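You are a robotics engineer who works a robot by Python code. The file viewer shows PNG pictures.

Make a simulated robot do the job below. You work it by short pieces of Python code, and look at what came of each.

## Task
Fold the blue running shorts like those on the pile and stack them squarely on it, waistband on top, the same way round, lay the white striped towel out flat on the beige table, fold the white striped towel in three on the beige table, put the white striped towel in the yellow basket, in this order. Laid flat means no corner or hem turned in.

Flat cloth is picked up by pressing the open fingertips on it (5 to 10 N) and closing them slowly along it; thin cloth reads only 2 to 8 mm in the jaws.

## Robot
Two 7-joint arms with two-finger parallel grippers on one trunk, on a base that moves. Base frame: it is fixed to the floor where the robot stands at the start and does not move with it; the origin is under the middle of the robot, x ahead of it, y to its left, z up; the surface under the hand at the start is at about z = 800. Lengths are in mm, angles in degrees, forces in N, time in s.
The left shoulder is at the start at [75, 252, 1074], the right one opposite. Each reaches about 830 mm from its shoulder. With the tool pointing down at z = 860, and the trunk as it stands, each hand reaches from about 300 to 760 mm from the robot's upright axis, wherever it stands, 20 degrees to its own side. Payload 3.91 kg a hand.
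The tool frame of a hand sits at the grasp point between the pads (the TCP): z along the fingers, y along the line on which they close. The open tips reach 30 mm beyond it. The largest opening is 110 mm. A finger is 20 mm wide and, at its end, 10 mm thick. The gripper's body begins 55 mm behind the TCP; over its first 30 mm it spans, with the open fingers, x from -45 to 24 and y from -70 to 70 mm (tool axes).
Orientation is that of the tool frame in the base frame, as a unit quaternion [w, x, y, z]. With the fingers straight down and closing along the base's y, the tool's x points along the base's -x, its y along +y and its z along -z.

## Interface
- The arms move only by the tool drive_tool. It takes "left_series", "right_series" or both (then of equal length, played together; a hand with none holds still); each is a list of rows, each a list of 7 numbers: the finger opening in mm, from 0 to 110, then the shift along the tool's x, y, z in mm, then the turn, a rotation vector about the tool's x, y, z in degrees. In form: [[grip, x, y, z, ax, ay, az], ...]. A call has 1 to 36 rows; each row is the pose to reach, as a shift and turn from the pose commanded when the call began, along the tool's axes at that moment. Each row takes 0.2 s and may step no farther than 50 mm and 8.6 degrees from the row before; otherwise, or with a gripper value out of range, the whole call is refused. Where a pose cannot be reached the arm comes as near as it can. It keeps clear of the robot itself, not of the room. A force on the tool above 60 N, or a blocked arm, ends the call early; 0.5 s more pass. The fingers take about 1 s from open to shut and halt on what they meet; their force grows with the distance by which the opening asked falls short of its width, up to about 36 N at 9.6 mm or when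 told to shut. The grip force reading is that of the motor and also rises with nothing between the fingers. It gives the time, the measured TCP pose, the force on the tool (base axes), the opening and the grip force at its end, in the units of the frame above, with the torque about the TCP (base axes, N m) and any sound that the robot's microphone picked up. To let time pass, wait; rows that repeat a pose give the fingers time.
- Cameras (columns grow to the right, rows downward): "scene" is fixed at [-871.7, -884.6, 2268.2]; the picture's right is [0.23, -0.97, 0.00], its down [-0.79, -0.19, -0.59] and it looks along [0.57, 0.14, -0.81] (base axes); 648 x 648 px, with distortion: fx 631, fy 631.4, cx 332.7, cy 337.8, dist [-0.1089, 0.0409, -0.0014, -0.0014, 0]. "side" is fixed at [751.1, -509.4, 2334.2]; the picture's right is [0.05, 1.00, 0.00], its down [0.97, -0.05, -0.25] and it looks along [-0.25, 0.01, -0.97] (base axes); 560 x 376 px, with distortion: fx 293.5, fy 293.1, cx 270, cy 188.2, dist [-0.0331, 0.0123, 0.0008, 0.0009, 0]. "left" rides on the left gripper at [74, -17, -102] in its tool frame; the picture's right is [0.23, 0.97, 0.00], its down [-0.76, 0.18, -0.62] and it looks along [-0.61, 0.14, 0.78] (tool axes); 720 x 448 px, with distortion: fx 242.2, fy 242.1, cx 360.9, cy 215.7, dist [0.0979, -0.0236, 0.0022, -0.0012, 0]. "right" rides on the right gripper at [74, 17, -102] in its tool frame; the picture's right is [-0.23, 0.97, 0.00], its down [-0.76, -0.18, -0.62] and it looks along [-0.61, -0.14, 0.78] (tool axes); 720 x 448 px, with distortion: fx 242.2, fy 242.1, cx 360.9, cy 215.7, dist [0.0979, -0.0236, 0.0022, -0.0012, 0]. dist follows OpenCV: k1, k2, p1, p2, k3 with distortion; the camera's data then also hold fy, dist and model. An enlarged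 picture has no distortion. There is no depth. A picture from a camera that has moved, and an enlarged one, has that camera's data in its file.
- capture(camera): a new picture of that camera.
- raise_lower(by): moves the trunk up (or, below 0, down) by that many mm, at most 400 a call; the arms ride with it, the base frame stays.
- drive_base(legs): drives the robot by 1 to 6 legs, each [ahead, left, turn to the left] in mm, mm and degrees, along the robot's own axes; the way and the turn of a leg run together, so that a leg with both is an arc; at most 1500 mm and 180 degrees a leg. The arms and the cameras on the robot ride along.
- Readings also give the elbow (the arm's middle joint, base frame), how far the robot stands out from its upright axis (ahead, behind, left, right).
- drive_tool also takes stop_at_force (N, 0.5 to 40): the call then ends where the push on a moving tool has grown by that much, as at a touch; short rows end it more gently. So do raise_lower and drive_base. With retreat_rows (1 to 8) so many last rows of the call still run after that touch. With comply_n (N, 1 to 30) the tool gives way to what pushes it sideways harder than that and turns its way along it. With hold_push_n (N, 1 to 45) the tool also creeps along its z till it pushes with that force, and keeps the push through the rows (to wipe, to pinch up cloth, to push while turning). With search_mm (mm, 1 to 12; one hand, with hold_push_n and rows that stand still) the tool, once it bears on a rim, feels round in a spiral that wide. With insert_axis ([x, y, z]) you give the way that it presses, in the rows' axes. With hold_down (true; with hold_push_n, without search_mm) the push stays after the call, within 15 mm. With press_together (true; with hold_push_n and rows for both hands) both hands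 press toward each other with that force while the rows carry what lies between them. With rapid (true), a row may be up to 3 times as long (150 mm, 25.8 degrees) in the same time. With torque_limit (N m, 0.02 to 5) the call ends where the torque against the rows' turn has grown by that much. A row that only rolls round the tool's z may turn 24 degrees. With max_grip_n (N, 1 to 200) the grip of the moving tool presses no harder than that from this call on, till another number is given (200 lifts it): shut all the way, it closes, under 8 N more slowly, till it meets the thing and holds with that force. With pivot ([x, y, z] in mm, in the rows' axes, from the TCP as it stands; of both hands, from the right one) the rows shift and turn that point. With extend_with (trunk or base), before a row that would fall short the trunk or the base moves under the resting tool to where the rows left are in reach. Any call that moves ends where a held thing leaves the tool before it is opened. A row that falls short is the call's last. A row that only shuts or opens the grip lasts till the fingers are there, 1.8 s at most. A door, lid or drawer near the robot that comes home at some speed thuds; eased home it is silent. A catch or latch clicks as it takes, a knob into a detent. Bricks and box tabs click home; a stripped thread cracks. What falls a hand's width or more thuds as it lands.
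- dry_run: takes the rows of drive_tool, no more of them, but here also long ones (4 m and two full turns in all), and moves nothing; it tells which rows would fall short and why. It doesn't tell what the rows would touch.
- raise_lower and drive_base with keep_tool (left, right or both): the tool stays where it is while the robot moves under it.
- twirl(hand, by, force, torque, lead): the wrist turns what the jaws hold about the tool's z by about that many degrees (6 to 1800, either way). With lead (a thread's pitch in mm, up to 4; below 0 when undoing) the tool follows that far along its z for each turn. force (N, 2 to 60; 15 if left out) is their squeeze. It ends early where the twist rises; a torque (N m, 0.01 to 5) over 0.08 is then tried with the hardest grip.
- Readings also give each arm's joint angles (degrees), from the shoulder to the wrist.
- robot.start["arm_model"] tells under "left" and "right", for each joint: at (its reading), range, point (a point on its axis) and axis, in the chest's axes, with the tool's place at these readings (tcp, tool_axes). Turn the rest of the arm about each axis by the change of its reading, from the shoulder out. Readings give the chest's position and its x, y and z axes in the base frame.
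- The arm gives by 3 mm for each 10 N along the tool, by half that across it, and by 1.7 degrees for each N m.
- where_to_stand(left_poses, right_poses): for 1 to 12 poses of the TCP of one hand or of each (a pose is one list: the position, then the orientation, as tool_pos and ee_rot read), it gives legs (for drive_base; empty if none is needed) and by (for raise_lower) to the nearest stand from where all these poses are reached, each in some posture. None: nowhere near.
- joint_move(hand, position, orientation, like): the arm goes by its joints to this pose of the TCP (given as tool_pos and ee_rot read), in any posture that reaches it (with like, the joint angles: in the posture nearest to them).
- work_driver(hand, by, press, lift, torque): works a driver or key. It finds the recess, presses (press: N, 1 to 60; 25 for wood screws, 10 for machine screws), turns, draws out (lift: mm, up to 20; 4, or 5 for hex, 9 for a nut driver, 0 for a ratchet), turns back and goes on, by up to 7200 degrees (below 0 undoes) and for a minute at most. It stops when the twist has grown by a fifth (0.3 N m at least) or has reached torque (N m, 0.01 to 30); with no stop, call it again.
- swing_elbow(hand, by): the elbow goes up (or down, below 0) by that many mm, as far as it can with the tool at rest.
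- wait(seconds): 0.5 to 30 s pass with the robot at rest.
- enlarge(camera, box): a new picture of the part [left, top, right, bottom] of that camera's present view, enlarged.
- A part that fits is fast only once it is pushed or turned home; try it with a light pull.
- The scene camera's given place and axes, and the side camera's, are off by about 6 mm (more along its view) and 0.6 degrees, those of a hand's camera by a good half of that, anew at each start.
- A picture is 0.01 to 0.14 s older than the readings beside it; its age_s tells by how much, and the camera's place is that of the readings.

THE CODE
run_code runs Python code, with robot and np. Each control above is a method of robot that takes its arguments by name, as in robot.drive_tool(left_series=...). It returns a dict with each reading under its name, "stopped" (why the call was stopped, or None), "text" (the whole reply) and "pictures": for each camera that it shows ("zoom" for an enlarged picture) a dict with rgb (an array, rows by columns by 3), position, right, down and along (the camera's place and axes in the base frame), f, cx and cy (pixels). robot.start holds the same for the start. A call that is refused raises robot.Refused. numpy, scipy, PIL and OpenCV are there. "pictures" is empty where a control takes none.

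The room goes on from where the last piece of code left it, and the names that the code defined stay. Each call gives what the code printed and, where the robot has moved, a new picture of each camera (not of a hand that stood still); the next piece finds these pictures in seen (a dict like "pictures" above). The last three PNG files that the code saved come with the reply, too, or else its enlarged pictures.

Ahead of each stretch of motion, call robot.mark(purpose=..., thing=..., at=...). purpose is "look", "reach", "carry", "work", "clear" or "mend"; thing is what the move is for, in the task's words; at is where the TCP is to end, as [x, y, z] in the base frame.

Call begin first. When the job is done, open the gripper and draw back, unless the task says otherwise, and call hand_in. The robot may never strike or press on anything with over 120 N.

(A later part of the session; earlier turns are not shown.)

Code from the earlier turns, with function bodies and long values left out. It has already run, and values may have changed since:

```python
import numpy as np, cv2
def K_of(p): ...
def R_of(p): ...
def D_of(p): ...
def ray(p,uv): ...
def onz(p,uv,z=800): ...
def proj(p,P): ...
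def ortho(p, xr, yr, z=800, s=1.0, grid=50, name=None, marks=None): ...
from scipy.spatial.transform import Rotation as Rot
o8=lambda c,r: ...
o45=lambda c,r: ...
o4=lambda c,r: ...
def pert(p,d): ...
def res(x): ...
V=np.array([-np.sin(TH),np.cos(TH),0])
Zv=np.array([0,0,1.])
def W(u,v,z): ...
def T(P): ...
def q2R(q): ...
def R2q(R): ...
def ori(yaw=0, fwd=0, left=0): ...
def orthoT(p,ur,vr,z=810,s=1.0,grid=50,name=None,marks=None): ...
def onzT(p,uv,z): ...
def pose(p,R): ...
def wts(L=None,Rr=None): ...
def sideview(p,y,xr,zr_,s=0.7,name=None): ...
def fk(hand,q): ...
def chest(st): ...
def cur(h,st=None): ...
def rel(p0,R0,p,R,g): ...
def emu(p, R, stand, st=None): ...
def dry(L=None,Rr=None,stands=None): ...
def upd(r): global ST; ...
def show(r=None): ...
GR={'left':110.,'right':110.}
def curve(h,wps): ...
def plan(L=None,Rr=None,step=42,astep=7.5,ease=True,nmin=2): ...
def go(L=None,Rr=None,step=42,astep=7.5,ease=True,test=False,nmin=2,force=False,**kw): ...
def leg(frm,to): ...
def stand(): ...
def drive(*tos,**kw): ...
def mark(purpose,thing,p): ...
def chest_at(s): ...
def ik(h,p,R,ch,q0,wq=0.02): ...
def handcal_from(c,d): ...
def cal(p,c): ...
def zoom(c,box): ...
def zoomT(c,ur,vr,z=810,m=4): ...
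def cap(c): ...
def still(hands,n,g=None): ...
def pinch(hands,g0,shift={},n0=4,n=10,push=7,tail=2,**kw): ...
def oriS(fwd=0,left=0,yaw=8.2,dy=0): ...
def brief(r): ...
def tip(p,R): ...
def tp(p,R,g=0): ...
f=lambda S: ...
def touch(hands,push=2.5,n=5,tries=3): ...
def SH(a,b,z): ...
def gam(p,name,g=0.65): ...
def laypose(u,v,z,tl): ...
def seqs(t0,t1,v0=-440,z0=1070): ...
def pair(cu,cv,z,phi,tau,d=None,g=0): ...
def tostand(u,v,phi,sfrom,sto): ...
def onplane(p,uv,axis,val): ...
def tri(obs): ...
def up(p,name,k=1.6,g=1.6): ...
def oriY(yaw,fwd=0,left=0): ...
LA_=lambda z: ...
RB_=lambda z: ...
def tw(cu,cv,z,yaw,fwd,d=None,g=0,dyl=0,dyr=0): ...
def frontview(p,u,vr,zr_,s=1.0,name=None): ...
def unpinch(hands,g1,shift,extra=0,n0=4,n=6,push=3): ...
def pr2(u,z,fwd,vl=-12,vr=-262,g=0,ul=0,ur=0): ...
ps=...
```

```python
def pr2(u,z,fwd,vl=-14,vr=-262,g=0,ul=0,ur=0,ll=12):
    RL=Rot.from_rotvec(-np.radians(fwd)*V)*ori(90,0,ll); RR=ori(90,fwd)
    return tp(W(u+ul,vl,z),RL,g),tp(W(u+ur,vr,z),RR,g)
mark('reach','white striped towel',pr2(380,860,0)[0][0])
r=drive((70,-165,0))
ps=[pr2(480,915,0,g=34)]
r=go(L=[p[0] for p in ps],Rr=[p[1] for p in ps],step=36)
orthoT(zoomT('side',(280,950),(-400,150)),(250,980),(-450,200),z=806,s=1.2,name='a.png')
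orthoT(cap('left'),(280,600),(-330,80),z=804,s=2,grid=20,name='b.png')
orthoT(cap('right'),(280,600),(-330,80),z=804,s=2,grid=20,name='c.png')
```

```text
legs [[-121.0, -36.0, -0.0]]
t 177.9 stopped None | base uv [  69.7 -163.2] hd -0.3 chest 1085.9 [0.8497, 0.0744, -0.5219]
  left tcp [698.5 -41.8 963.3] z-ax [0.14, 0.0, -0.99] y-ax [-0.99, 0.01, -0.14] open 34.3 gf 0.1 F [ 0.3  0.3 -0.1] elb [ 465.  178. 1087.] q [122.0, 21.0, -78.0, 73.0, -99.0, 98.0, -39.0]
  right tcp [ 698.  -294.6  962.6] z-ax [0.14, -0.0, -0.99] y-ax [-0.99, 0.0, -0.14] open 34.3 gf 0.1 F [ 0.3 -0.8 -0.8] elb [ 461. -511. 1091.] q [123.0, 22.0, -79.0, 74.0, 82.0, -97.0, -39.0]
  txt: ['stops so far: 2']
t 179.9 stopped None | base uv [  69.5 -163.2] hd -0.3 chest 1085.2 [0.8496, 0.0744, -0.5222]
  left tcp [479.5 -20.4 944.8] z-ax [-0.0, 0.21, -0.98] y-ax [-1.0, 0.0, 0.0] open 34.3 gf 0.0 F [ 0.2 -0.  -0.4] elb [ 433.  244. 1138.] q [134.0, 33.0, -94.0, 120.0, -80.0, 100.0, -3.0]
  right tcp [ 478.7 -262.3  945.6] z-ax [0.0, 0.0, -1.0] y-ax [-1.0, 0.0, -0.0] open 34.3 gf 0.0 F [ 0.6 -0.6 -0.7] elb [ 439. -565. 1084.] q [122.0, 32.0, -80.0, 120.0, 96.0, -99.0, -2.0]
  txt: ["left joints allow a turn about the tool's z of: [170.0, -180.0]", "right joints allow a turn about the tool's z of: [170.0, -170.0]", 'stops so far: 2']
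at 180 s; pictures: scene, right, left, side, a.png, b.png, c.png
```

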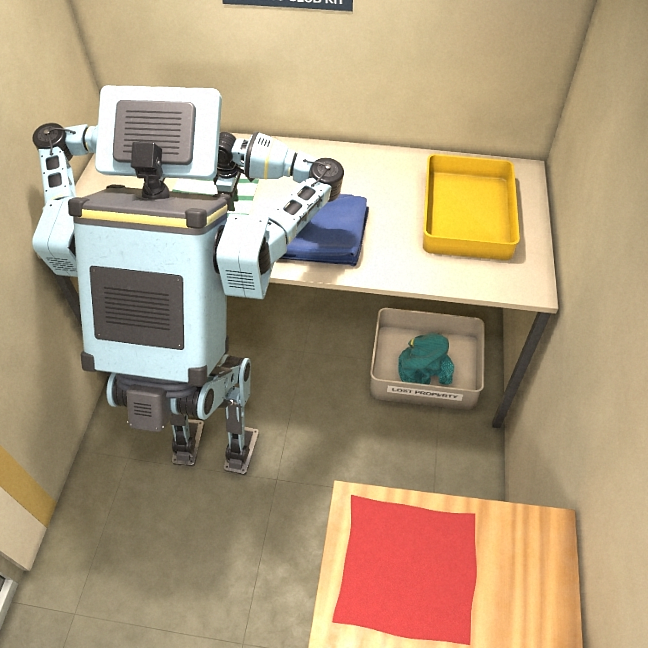

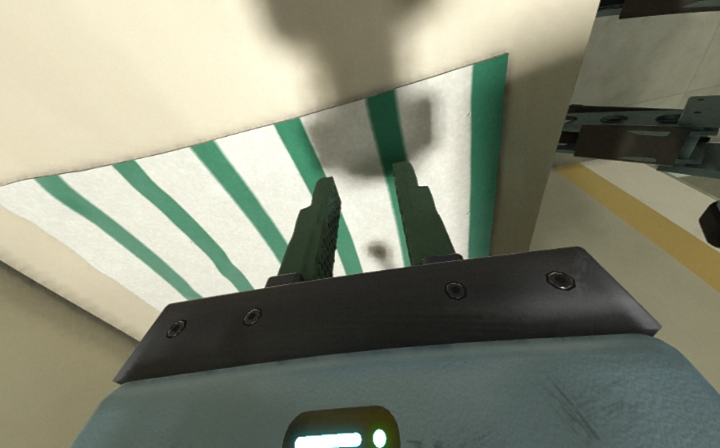

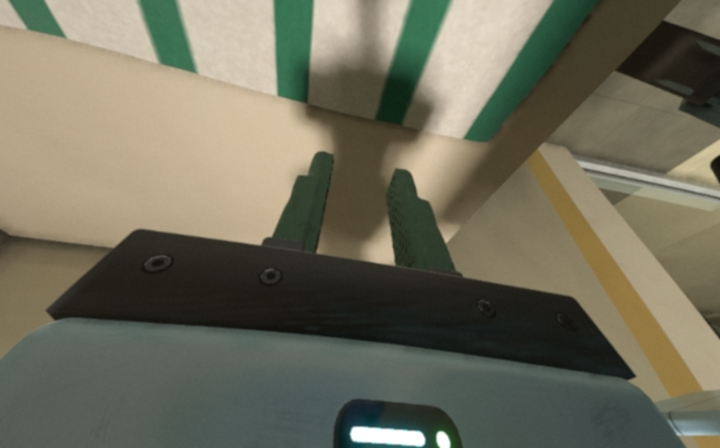

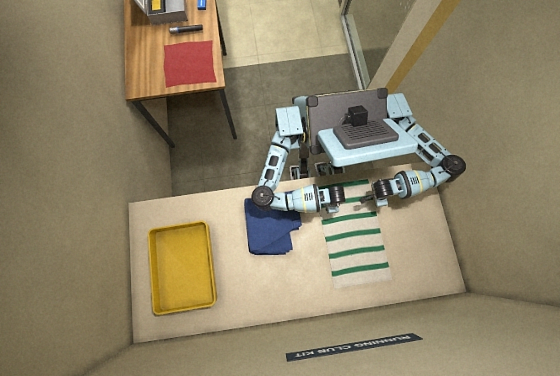

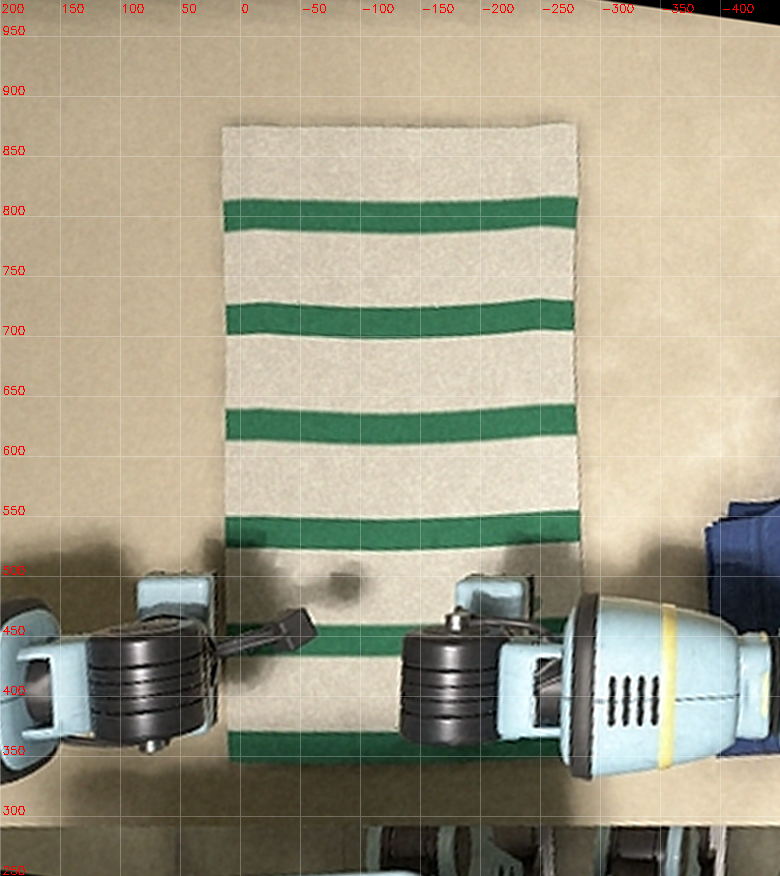

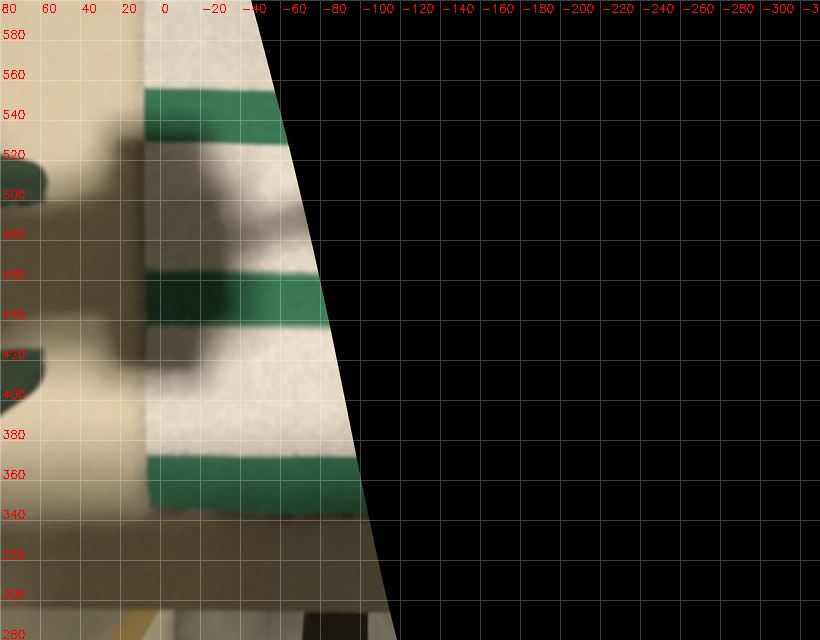

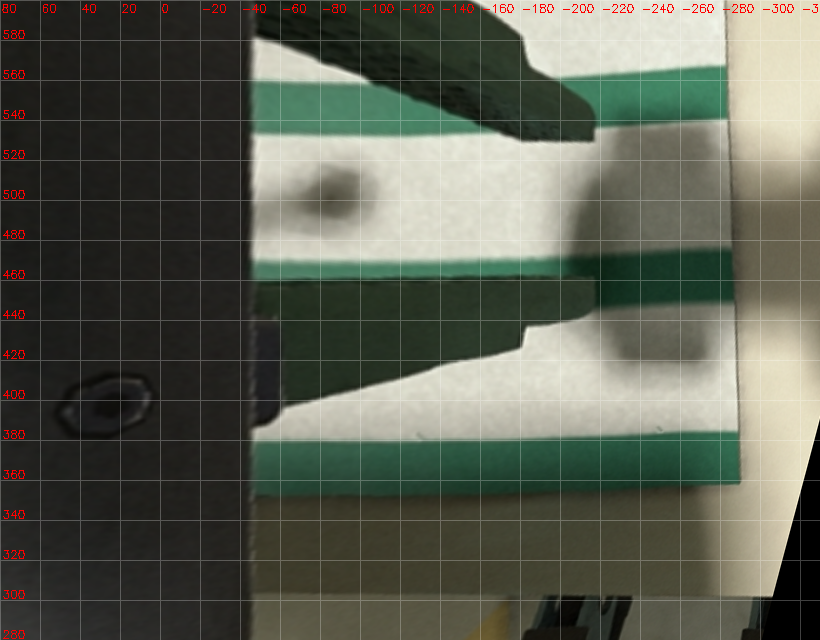

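```python
ps=[pr2(390,860,0,-12,-268,36,ur=9),pr2(377,813,0,-11,-269,36,ur=11)]
mark('reach','white striped towel',ps[-1][0][0]-8*Zv)
r=go(L=[p[0] for p in ps],Rr=[p[1] for p in ps],step=28)
gam(zoom('right',[260,80,480,220]),'b.png',1.1); gam(zoom('left',[260,80,480,220]),'c.png',1.1)
```

```text
t 181.8 stopped None | base uv [  69.5 -163.2] hd -0.3 chest 1086.3 [0.8502, 0.0745, -0.5211]
  left tcp [376.7 -17.7 842.1] z-ax [0.0, 0.2, -0.98] y-ax [-1.0, 0.0, -0.0] open 34.3 gf 0.2 F [-0.2  0.  -0.1] elb [ 441.  241. 1079.] q [123.0, 32.0, -103.0, 140.0, -94.0, 92.0, 18.0]
  right tcp [ 387.7 -269.4  842.7] z-ax [-0.0, -0.0, -1.0] y-ax [-1.0, -0.0, 0.0] open 34.3 gf 0.1 F [ 0.5 -1.  -0.5] elb [ 430. -575. 1024.] q [111.0, 34.0, -90.0, 137.0, 80.0, -93.0, 13.0]
  txt: ["left joints allow a turn about the tool's z of: [190.0, -150.0]", "right joints allow a turn about the tool's z of: [160.0, -180.0]", 'stops so far: 2']
at 182 s; pictures: scene, right, left, side, b.png, c.png
```

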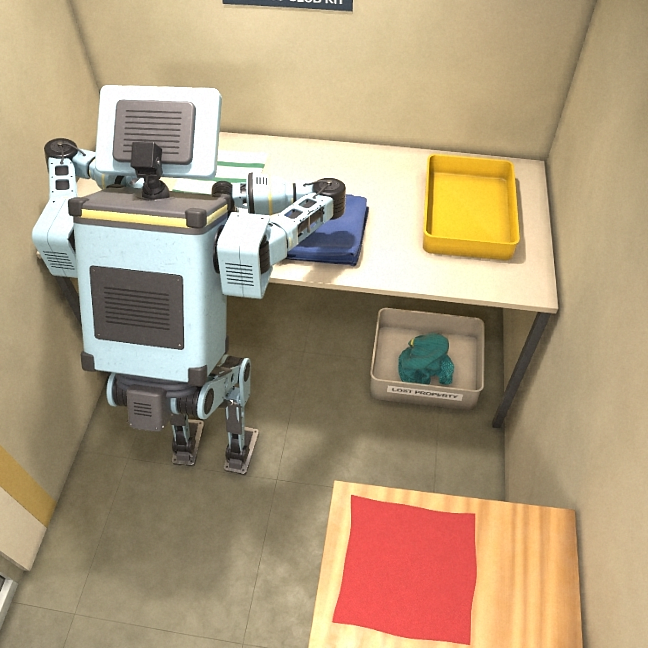

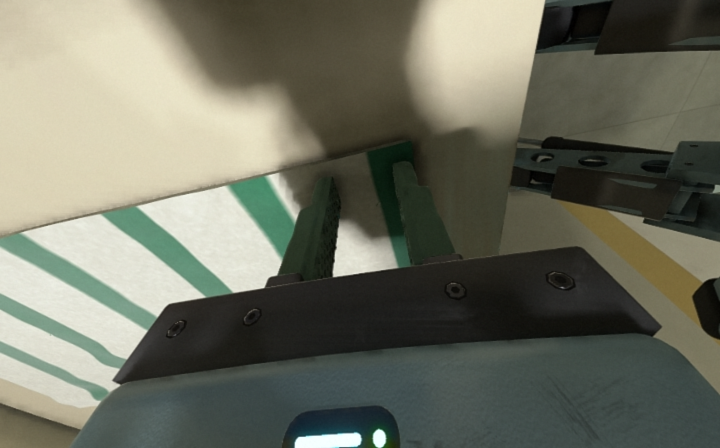

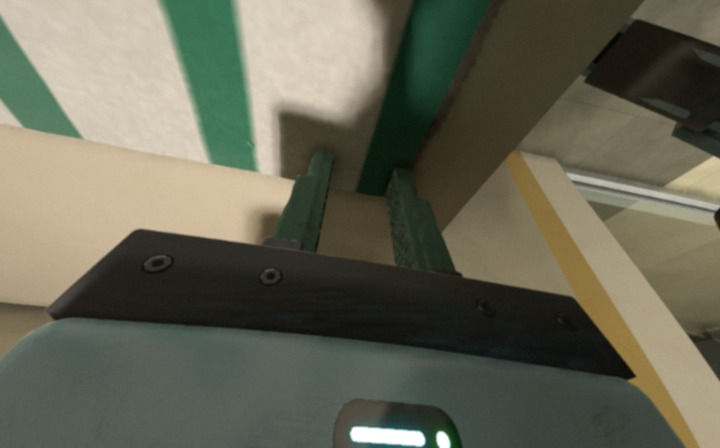

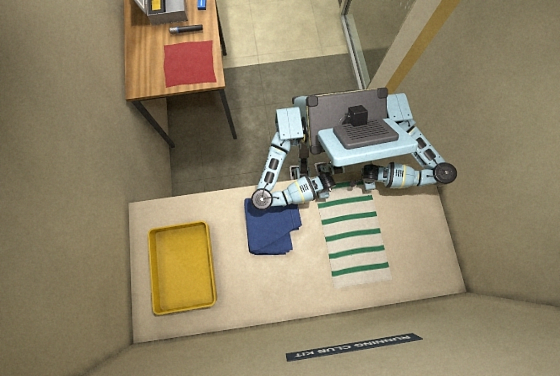

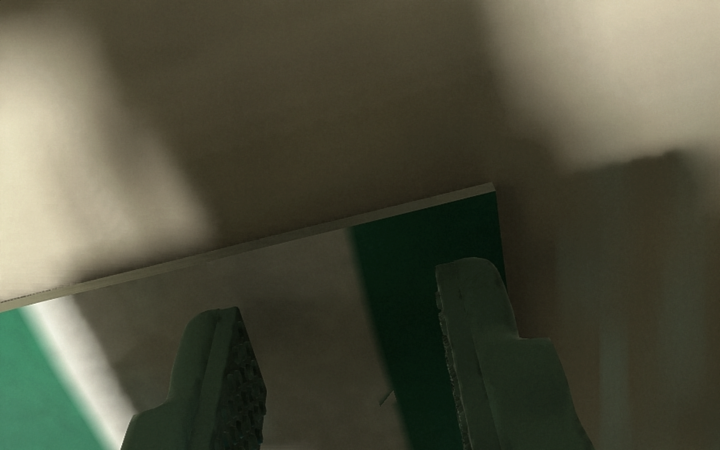

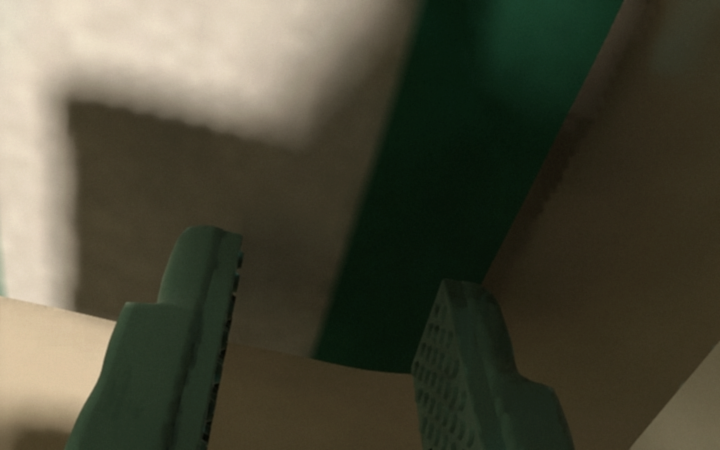

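```python
mark('work','white striped towel',W(392,-17,834))
r=pinch(['left','right'],35,{'left':-1,'right':-1},n0=6,n=5,push=7,tail=2)
gam(zoom('right',[260,80,480,220]),'b.png',0.8); gam(zoom('left',[260,80,480,220]),'c.png',0.8)
```

```text
t 184.6 stopped None | base uv [  69.5 -163.2] hd -0.3 chest 1086.3 [0.8507, 0.0745, -0.5203]
  left tcp [389.9 -16.3 834.8] z-ax [0.01, 0.2, -0.98] y-ax [-1.0, 0.0, -0.01] open 4.3 gf 29.2 F [-1.5 -1.5  9.2] elb [ 439.  246. 1075.] q [122.0, 33.0, -103.0, 137.0, -96.0, 92.0, 15.0]
  right tcp [ 401.7 -269.8  835.1] z-ax [0.0, 0.0, -1.0] y-ax [-1.0, -0.01, -0.0] open 4.0 gf 32.9 F [-2.  -0.1  6.3] elb [ 428. -578. 1021.] q [110.0, 34.0, -90.0, 135.0, 79.0, -92.0, 10.0]
  txt: ["left joints allow a turn about the tool's z of: [180.0, -160.0]", "right joints allow a turn about the tool's z of: [170.0, -180.0]", 'stops so far: 2']
at 185 s; pictures: scene, right, left, side, b.png, c.png
```

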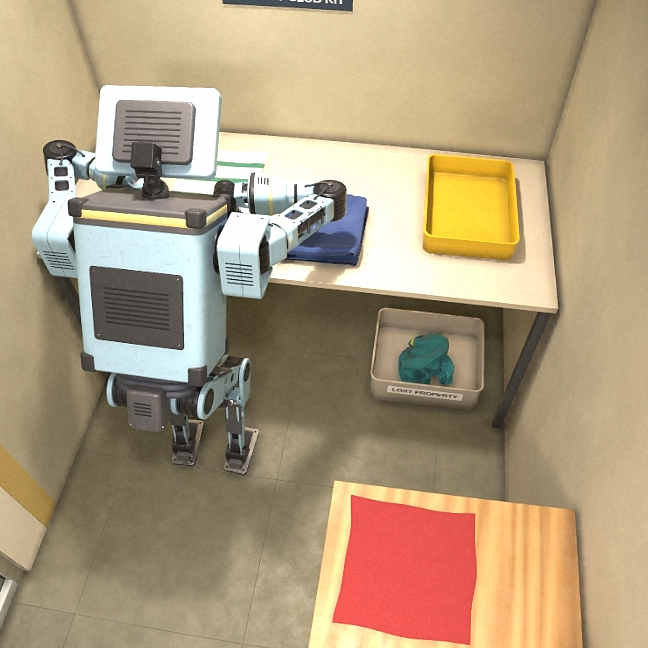

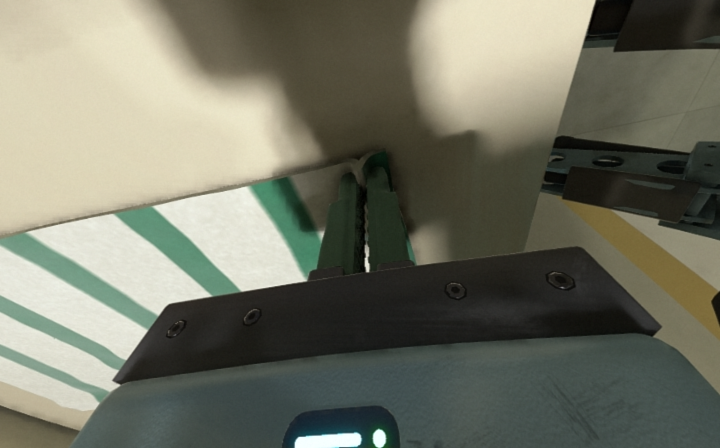

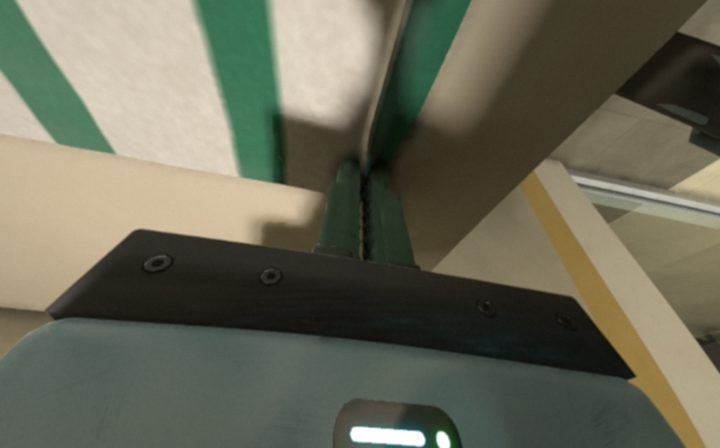

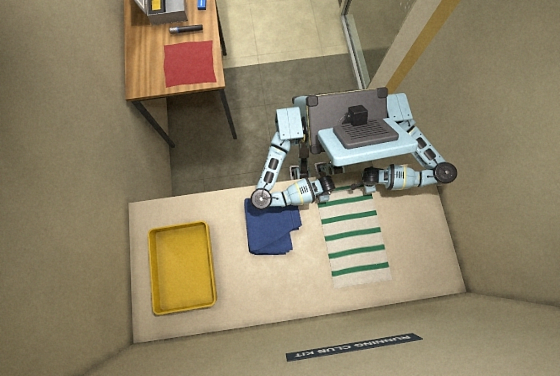

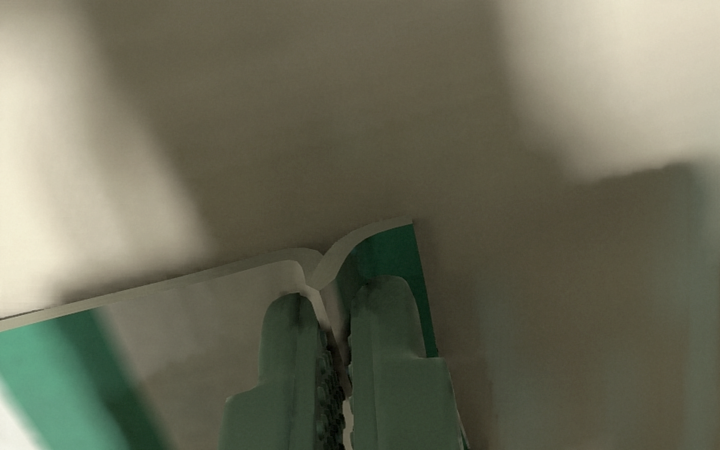

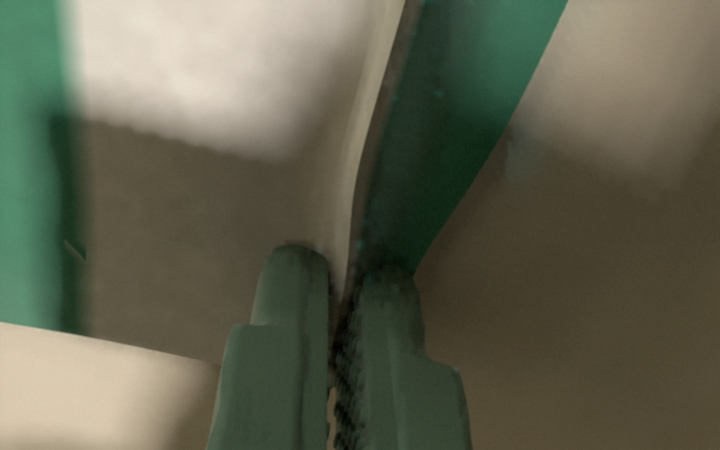

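```python
way=[(402,848,0,0),(448,892,-4,1),(517,912,-10,3),(588,890,-17,4),(630,852,-22,5),(646,826,-25,6)]
ps=[pr2(u,z,fw,-10+dv,-269+dv,0,ur=10,ll=12-2*i) for i,(u,z,fw,dv) in enumerate(way)]
mark('work','white striped towel',ps[-1][0][0])
r=go(L=[p[0] for p in ps],Rr=[p[1] for p in ps],step=24,astep=5)
orthoT(zoomT('side',(280,950),(-400,150)),(400,920),(-400,150),z=810,s=1.5,name='a.png')
gam(zoom('right',[200,40,560,260]),'b.png',0.9); gam(zoom('left',[200,40,560,260]),'c.png',0.9)
```

```text
t 188.4 stopped None | base uv [  69.4 -163.2] hd -0.3 chest 1086.1 [0.8502, 0.0745, -0.5212]
  left tcp [660.3  -4.5 849. ] z-ax [-0.42, 0.04, -0.91] y-ax [-0.91, -0.01, 0.42] open 4.0 gf 27.8 F [-0.6 -1.5  0. ] elb [ 473.  139. 1054.] q [118.0, 14.0, -94.0, 49.0, -76.0, 106.0, -54.0]
  right tcp [ 669.6 -264.   849.8] z-ax [-0.42, -0.0, -0.91] y-ax [-0.91, 0.01, 0.42] open 4.0 gf 33.4 F [ 0.1  0.6 -0.4] elb [ 474. -397. 1044.] q [116.0, 2.0, -88.0, 34.0, 99.0, -108.0, -57.0]
  txt: ["left joints allow a turn about the tool's z of: [110.0, -230.0]", "right joints allow a turn about the tool's z of: [230.0, -110.0]", 'stops so far: 2']
at 188 s; pictures: scene, right, left, side, a.png, b.png, c.png
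```

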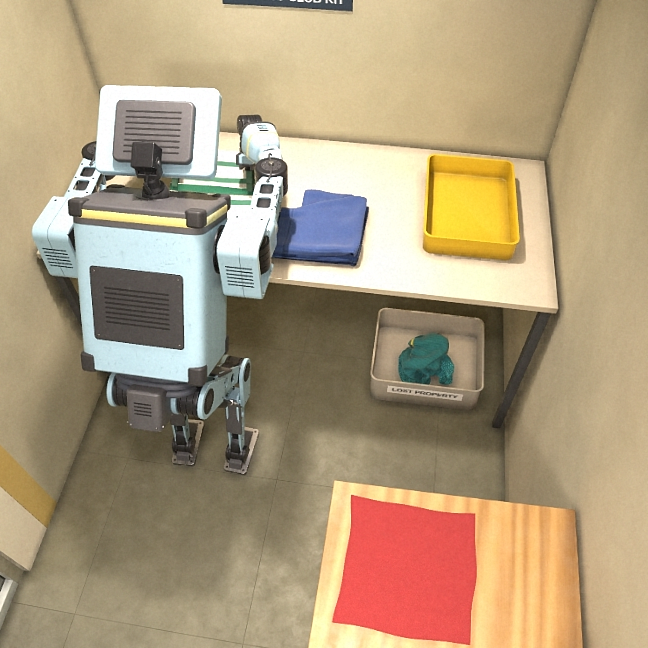

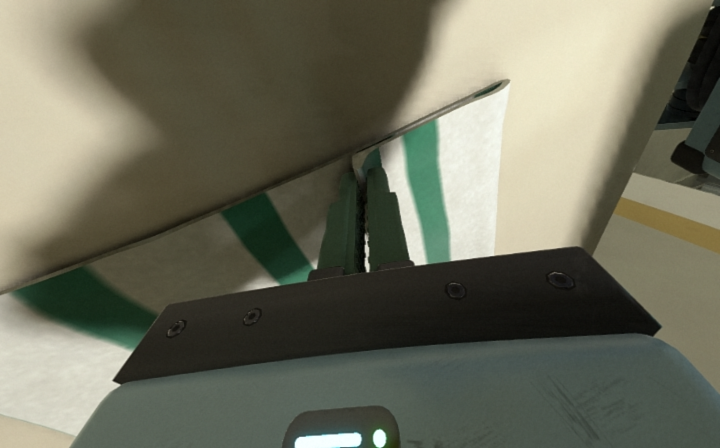

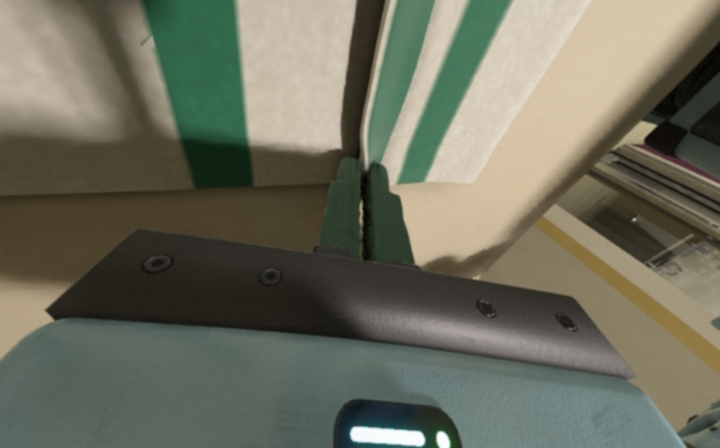

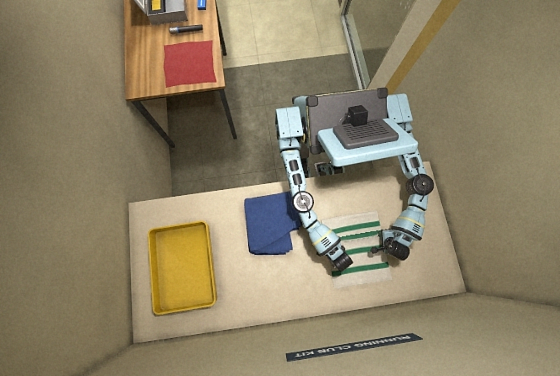

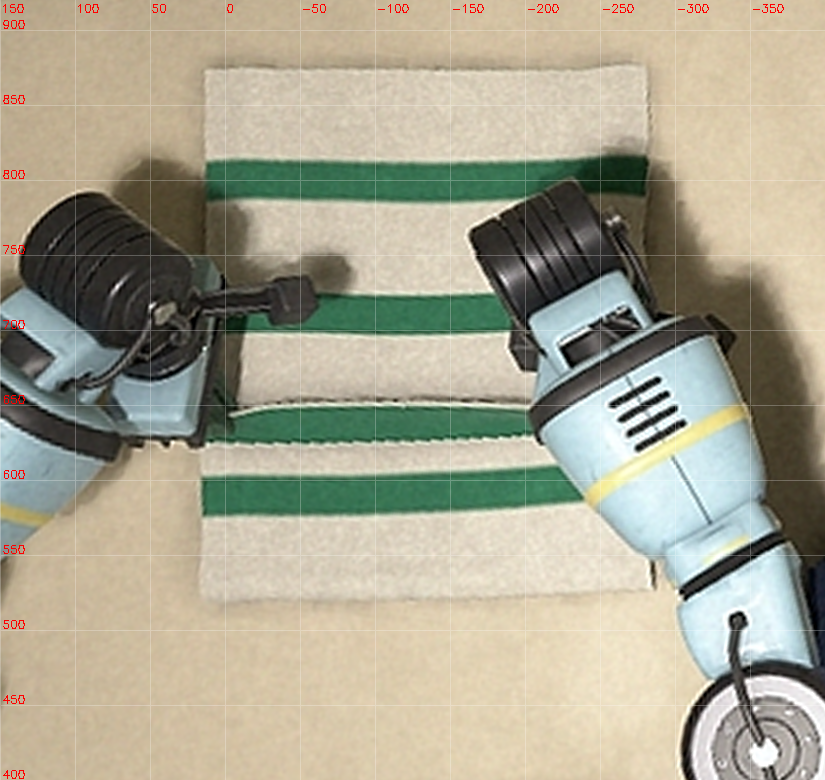

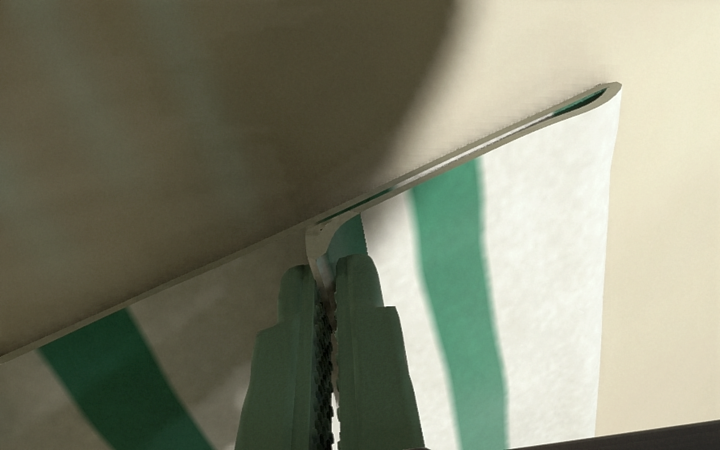

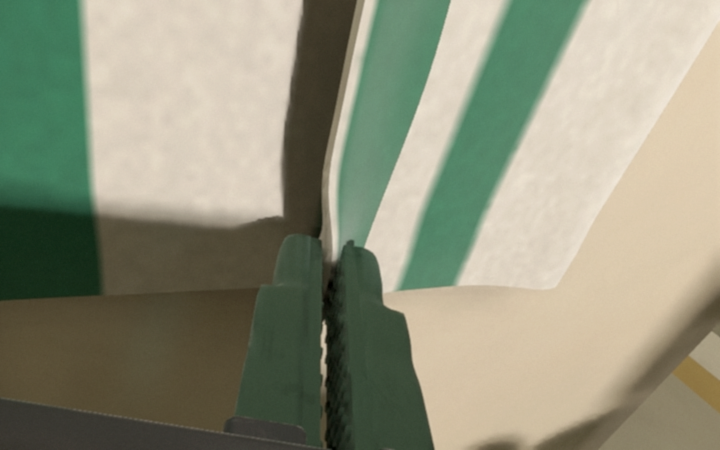

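```python
ps=[pr2(647,825,-22,-4,-263,20,ur=10,ll=2),pr2(644,820,-8,-4,-263,62,ur=10,ll=0)]
mark('clear','white striped towel',ps[-1][0][0])
r=go(L=[p[0] for p in ps],Rr=[p[1] for p in ps],step=24,astep=4,nmin=4)
gam(zoom('right',[200,40,560,260]),'b.png',0.9); gam(zoom('left',[200,40,560,260]),'c.png',0.9)
```

```text
t 189.9 stopped None | base uv [  69.5 -163.2] hd -0.3 chest 1085.3 [0.8498, 0.0745, -0.5218]
  left tcp [648.6  -3.2 850.3] z-ax [-0.15, -0.0, -0.99] y-ax [-0.99, 0.0, 0.15] open 61.7 gf 0.1 F [-0.1  0.1 -0.3] elb [ 455.  210. 1067.] q [121.0, 26.0, -95.0, 76.0, -83.0, 90.0, -41.0]
  right tcp [ 658.2 -262.9  850. ] z-ax [-0.14, -0.0, -0.99] y-ax [-0.99, -0.0, 0.14] open 62.0 gf 0.0 F [ 0.2 -0.6 -0.6] elb [ 468. -482. 1053.] q [118.0, 17.0, -90.0, 68.0, 93.0, -92.0, -39.0]
  txt: ["left joints allow a turn about the tool's z of: [130.0, -210.0]", "right joints allow a turn about the tool's z of: [210.0, -130.0]", 'stops so far: 2']
at 190 s; pictures: scene, right, left, side, b.png, c.png
```

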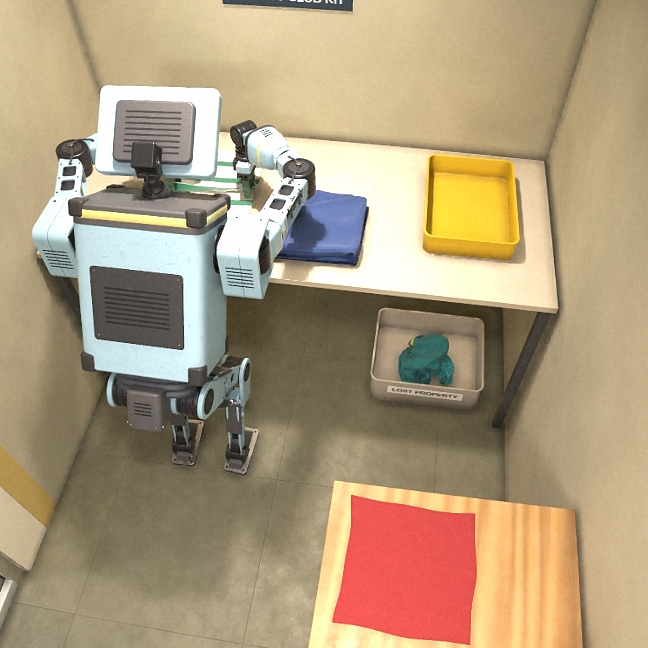

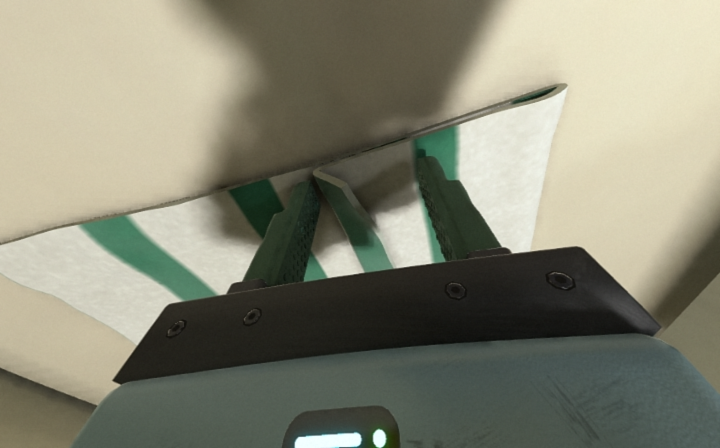

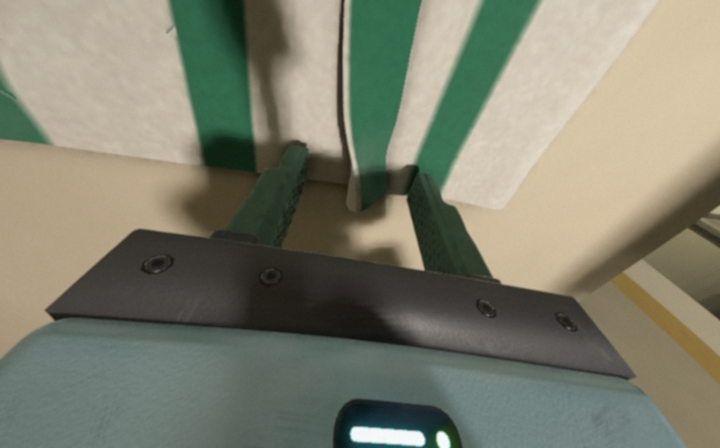

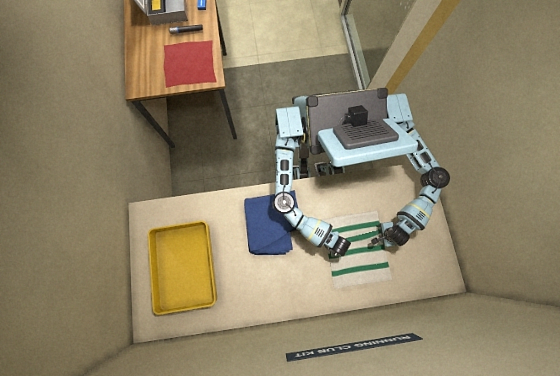

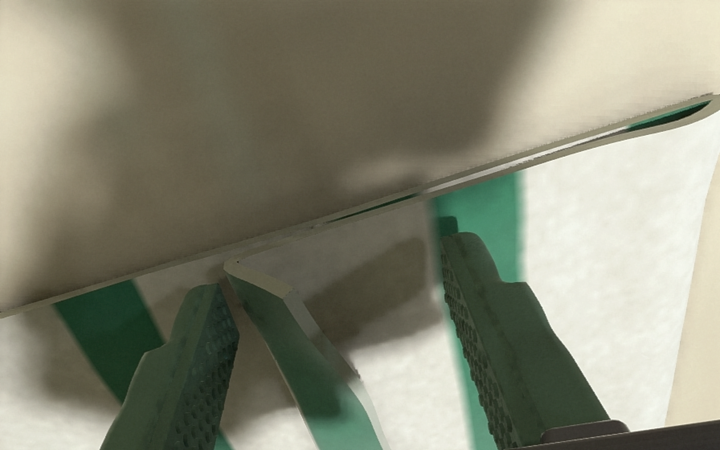

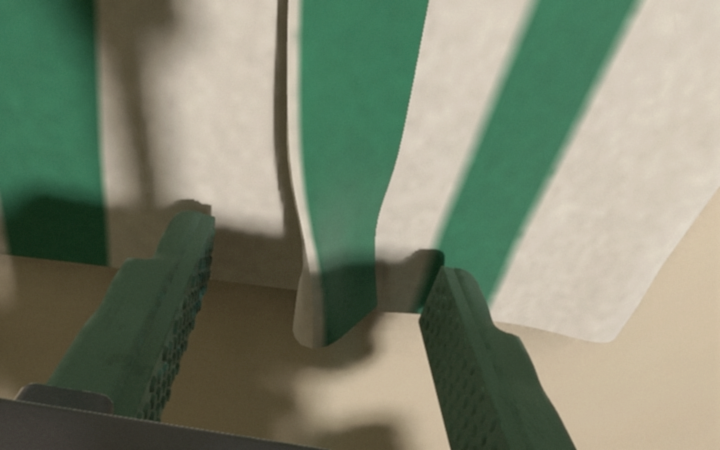

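```python
ps=[pr2(644,813,0,-35,-238,62,ur=8,ll=0),pr2(690,812,0,-42,-232,62,ur=8,ll=0),pr2(726,811,0,-42,-232,62,ur=7,ll=0)]
mark('work','white striped towel',ps[-1][0][0])
r=go(L=[p[0] for p in ps],Rr=[p[1] for p in ps],step=14,astep=4)
orthoT(zoomT('side',(280,950),(-400,150)),(400,920),(-400,150),z=810,s=1.5,name='a.png')
gam(zoom('right',[200,40,560,260]),'b.png',0.9); gam(zoom('left',[200,40,560,260]),'c.png',0.9)
```

```text
t 192.8 stopped None | base uv [  69.5 -163.2] hd -0.3 chest 1085.3 [0.8498, 0.0744, -0.5218]
  left tcp [725.5 -41.8 840.7] z-ax [-0.0, -0.0, -1.0] y-ax [-1.0, 0.0, 0.0] open 61.7 gf 0.1 F [-0.3 -0.4 -0.1] elb [ 474.  135. 1059.] q [119.0, 13.0, -94.0, 53.0, -89.0, 85.0, -50.0]
  right tcp [ 733.  -231.8  840.4] z-ax [-0.01, 0.0, -1.0] y-ax [-1.0, -0.0, 0.01] open 62.0 gf 0.3 F [-0.1 -1.1  0.2] elb [ 474. -396. 1048.] q [117.0, 2.0, -89.0, 40.0, 87.0, -87.0, -52.0]
  txt: ["left joints allow a turn about the tool's z of: [120.0, -220.0]", "right joints allow a turn about the tool's z of: [220.0, -120.0]", 'stops so far: 2']
at 193 s; pictures: scene, right, left, side, a.png, b.png, c.png
```

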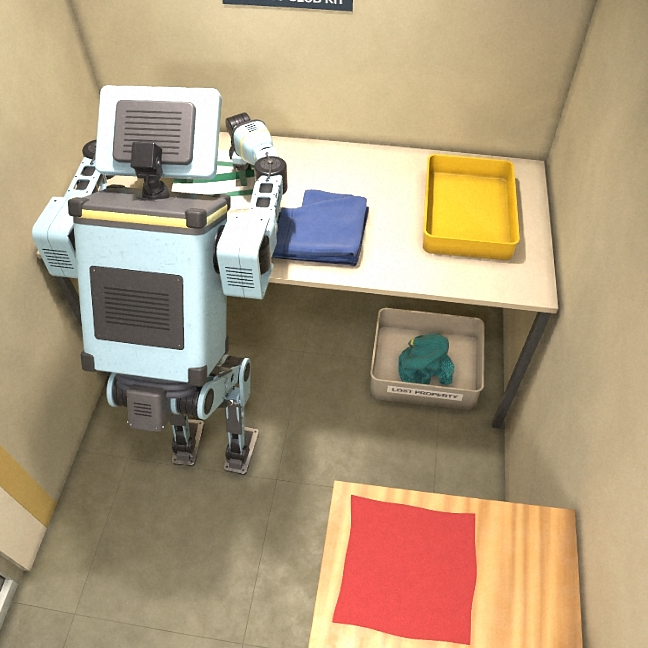

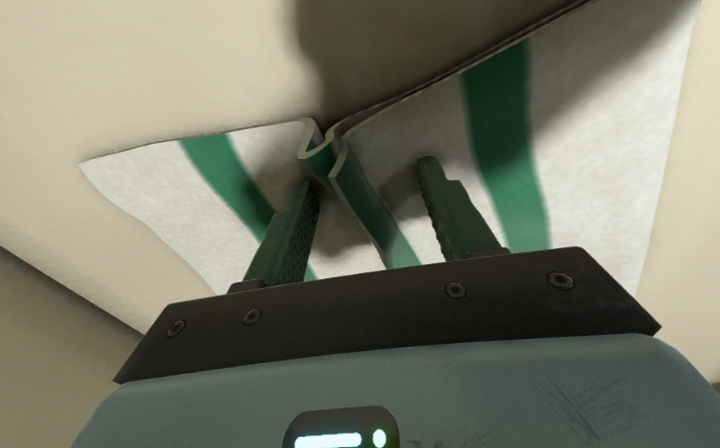

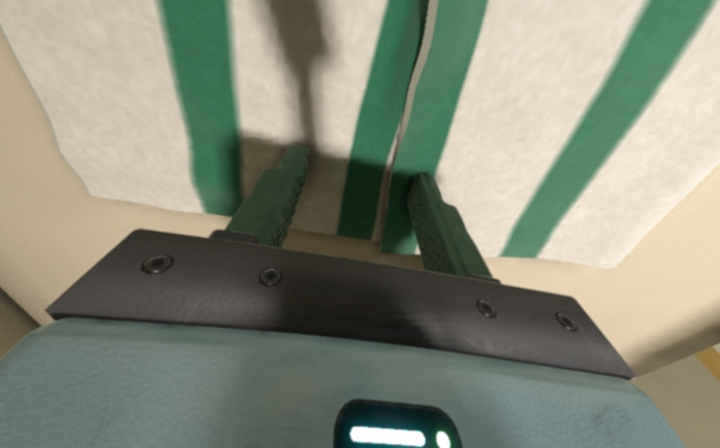

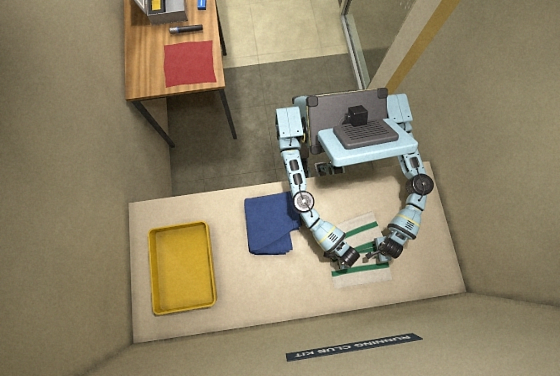

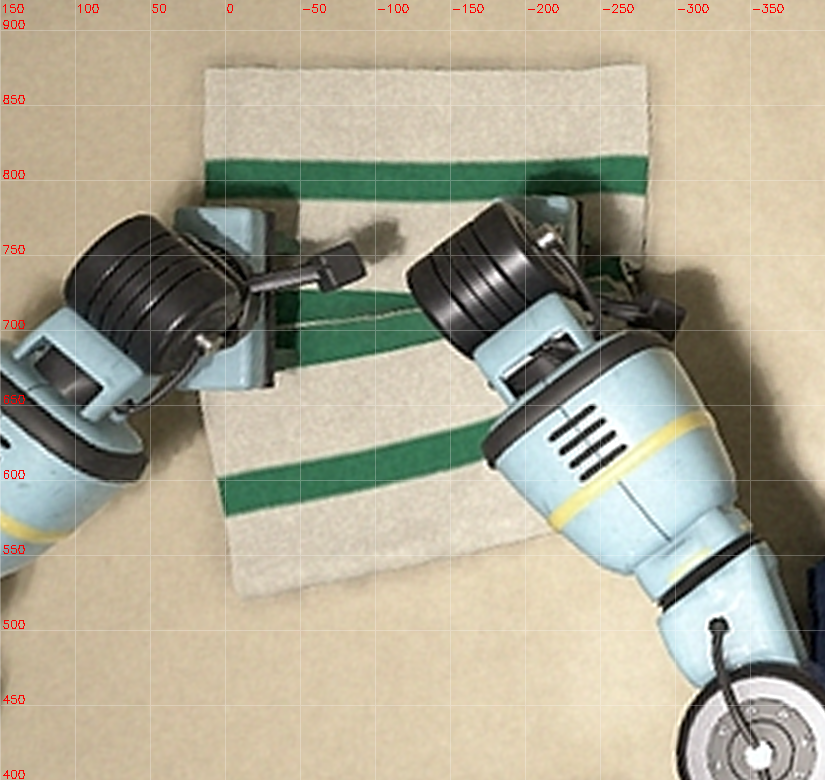

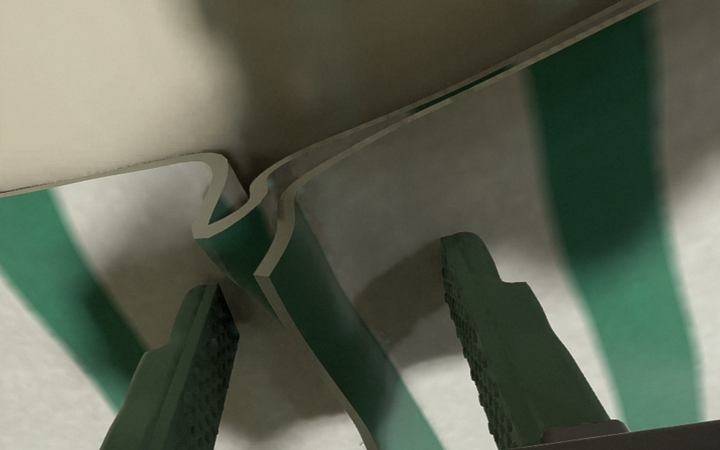

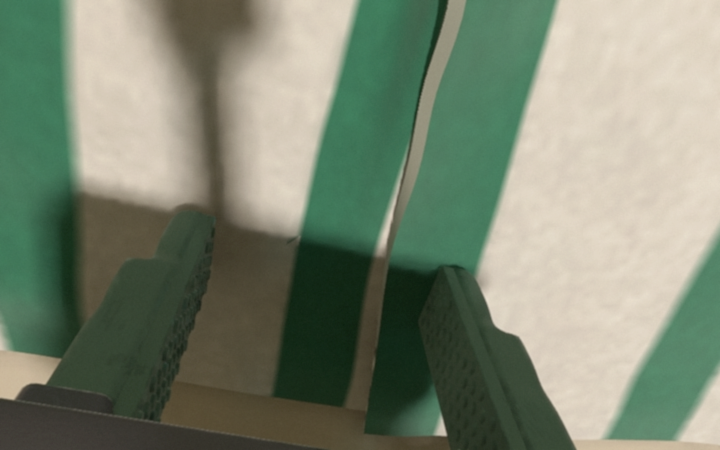

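```python
mark('mend','white striped towel',W(707,-232,839))
rows=[[62.,0,0,0,0,0,0]]*2+[[62+48*i/8,0,(24+2)*i/8,0,0,0,0] for i in range(1,9)]; rows+=[rows[-1]]
r=upd(robot.drive_tool(right_series=[[float(a) for a in x] for x in rows],hold_push_n=2.5)); GR['right']=110.; show(r)
orthoT(zoomT('side',(280,950),(-400,150)),(400,920),(-400,150),z=810,s=1.5,name='a.png')
gam(zoom('right',[200,40,560,260]),'b.png',0.9); gam(zoom('left',[200,0,560,260]),'c.png',0.9)
```

```text
t 195.2 stopped None | base uv [  69.5 -163.2] hd -0.3 chest 1085.3 [0.8498, 0.0745, -0.5217]
  left tcp [725.6 -41.9 841. ] z-ax [-0.0, -0.0, -1.0] y-ax [-1.0, 0.0, 0.0] open 61.7 gf 0.1 F [-0.1 -0.5 -0.3] elb [ 474.  135. 1059.] q [119.0, 13.0, -94.0, 54.0, -89.0, 85.0, -50.0]
  right tcp [ 707.3 -231.6  838.2] z-ax [-0.0, 0.0, -1.0] y-ax [-1.0, 0.0, 0.0] open 109.9 gf 0.0 F [ 1.7 -0.7  3.7] elb [ 473. -432. 1045.] q [116.0, 8.0, -89.0, 54.0, 86.0, -87.0, -44.0]
  txt: ["right joints allow a turn about the tool's z of: [220.0, -120.0]", 'stops so far: 2']
at 195 s; pictures: scene, right, side, a.png, b.png, c.png
```

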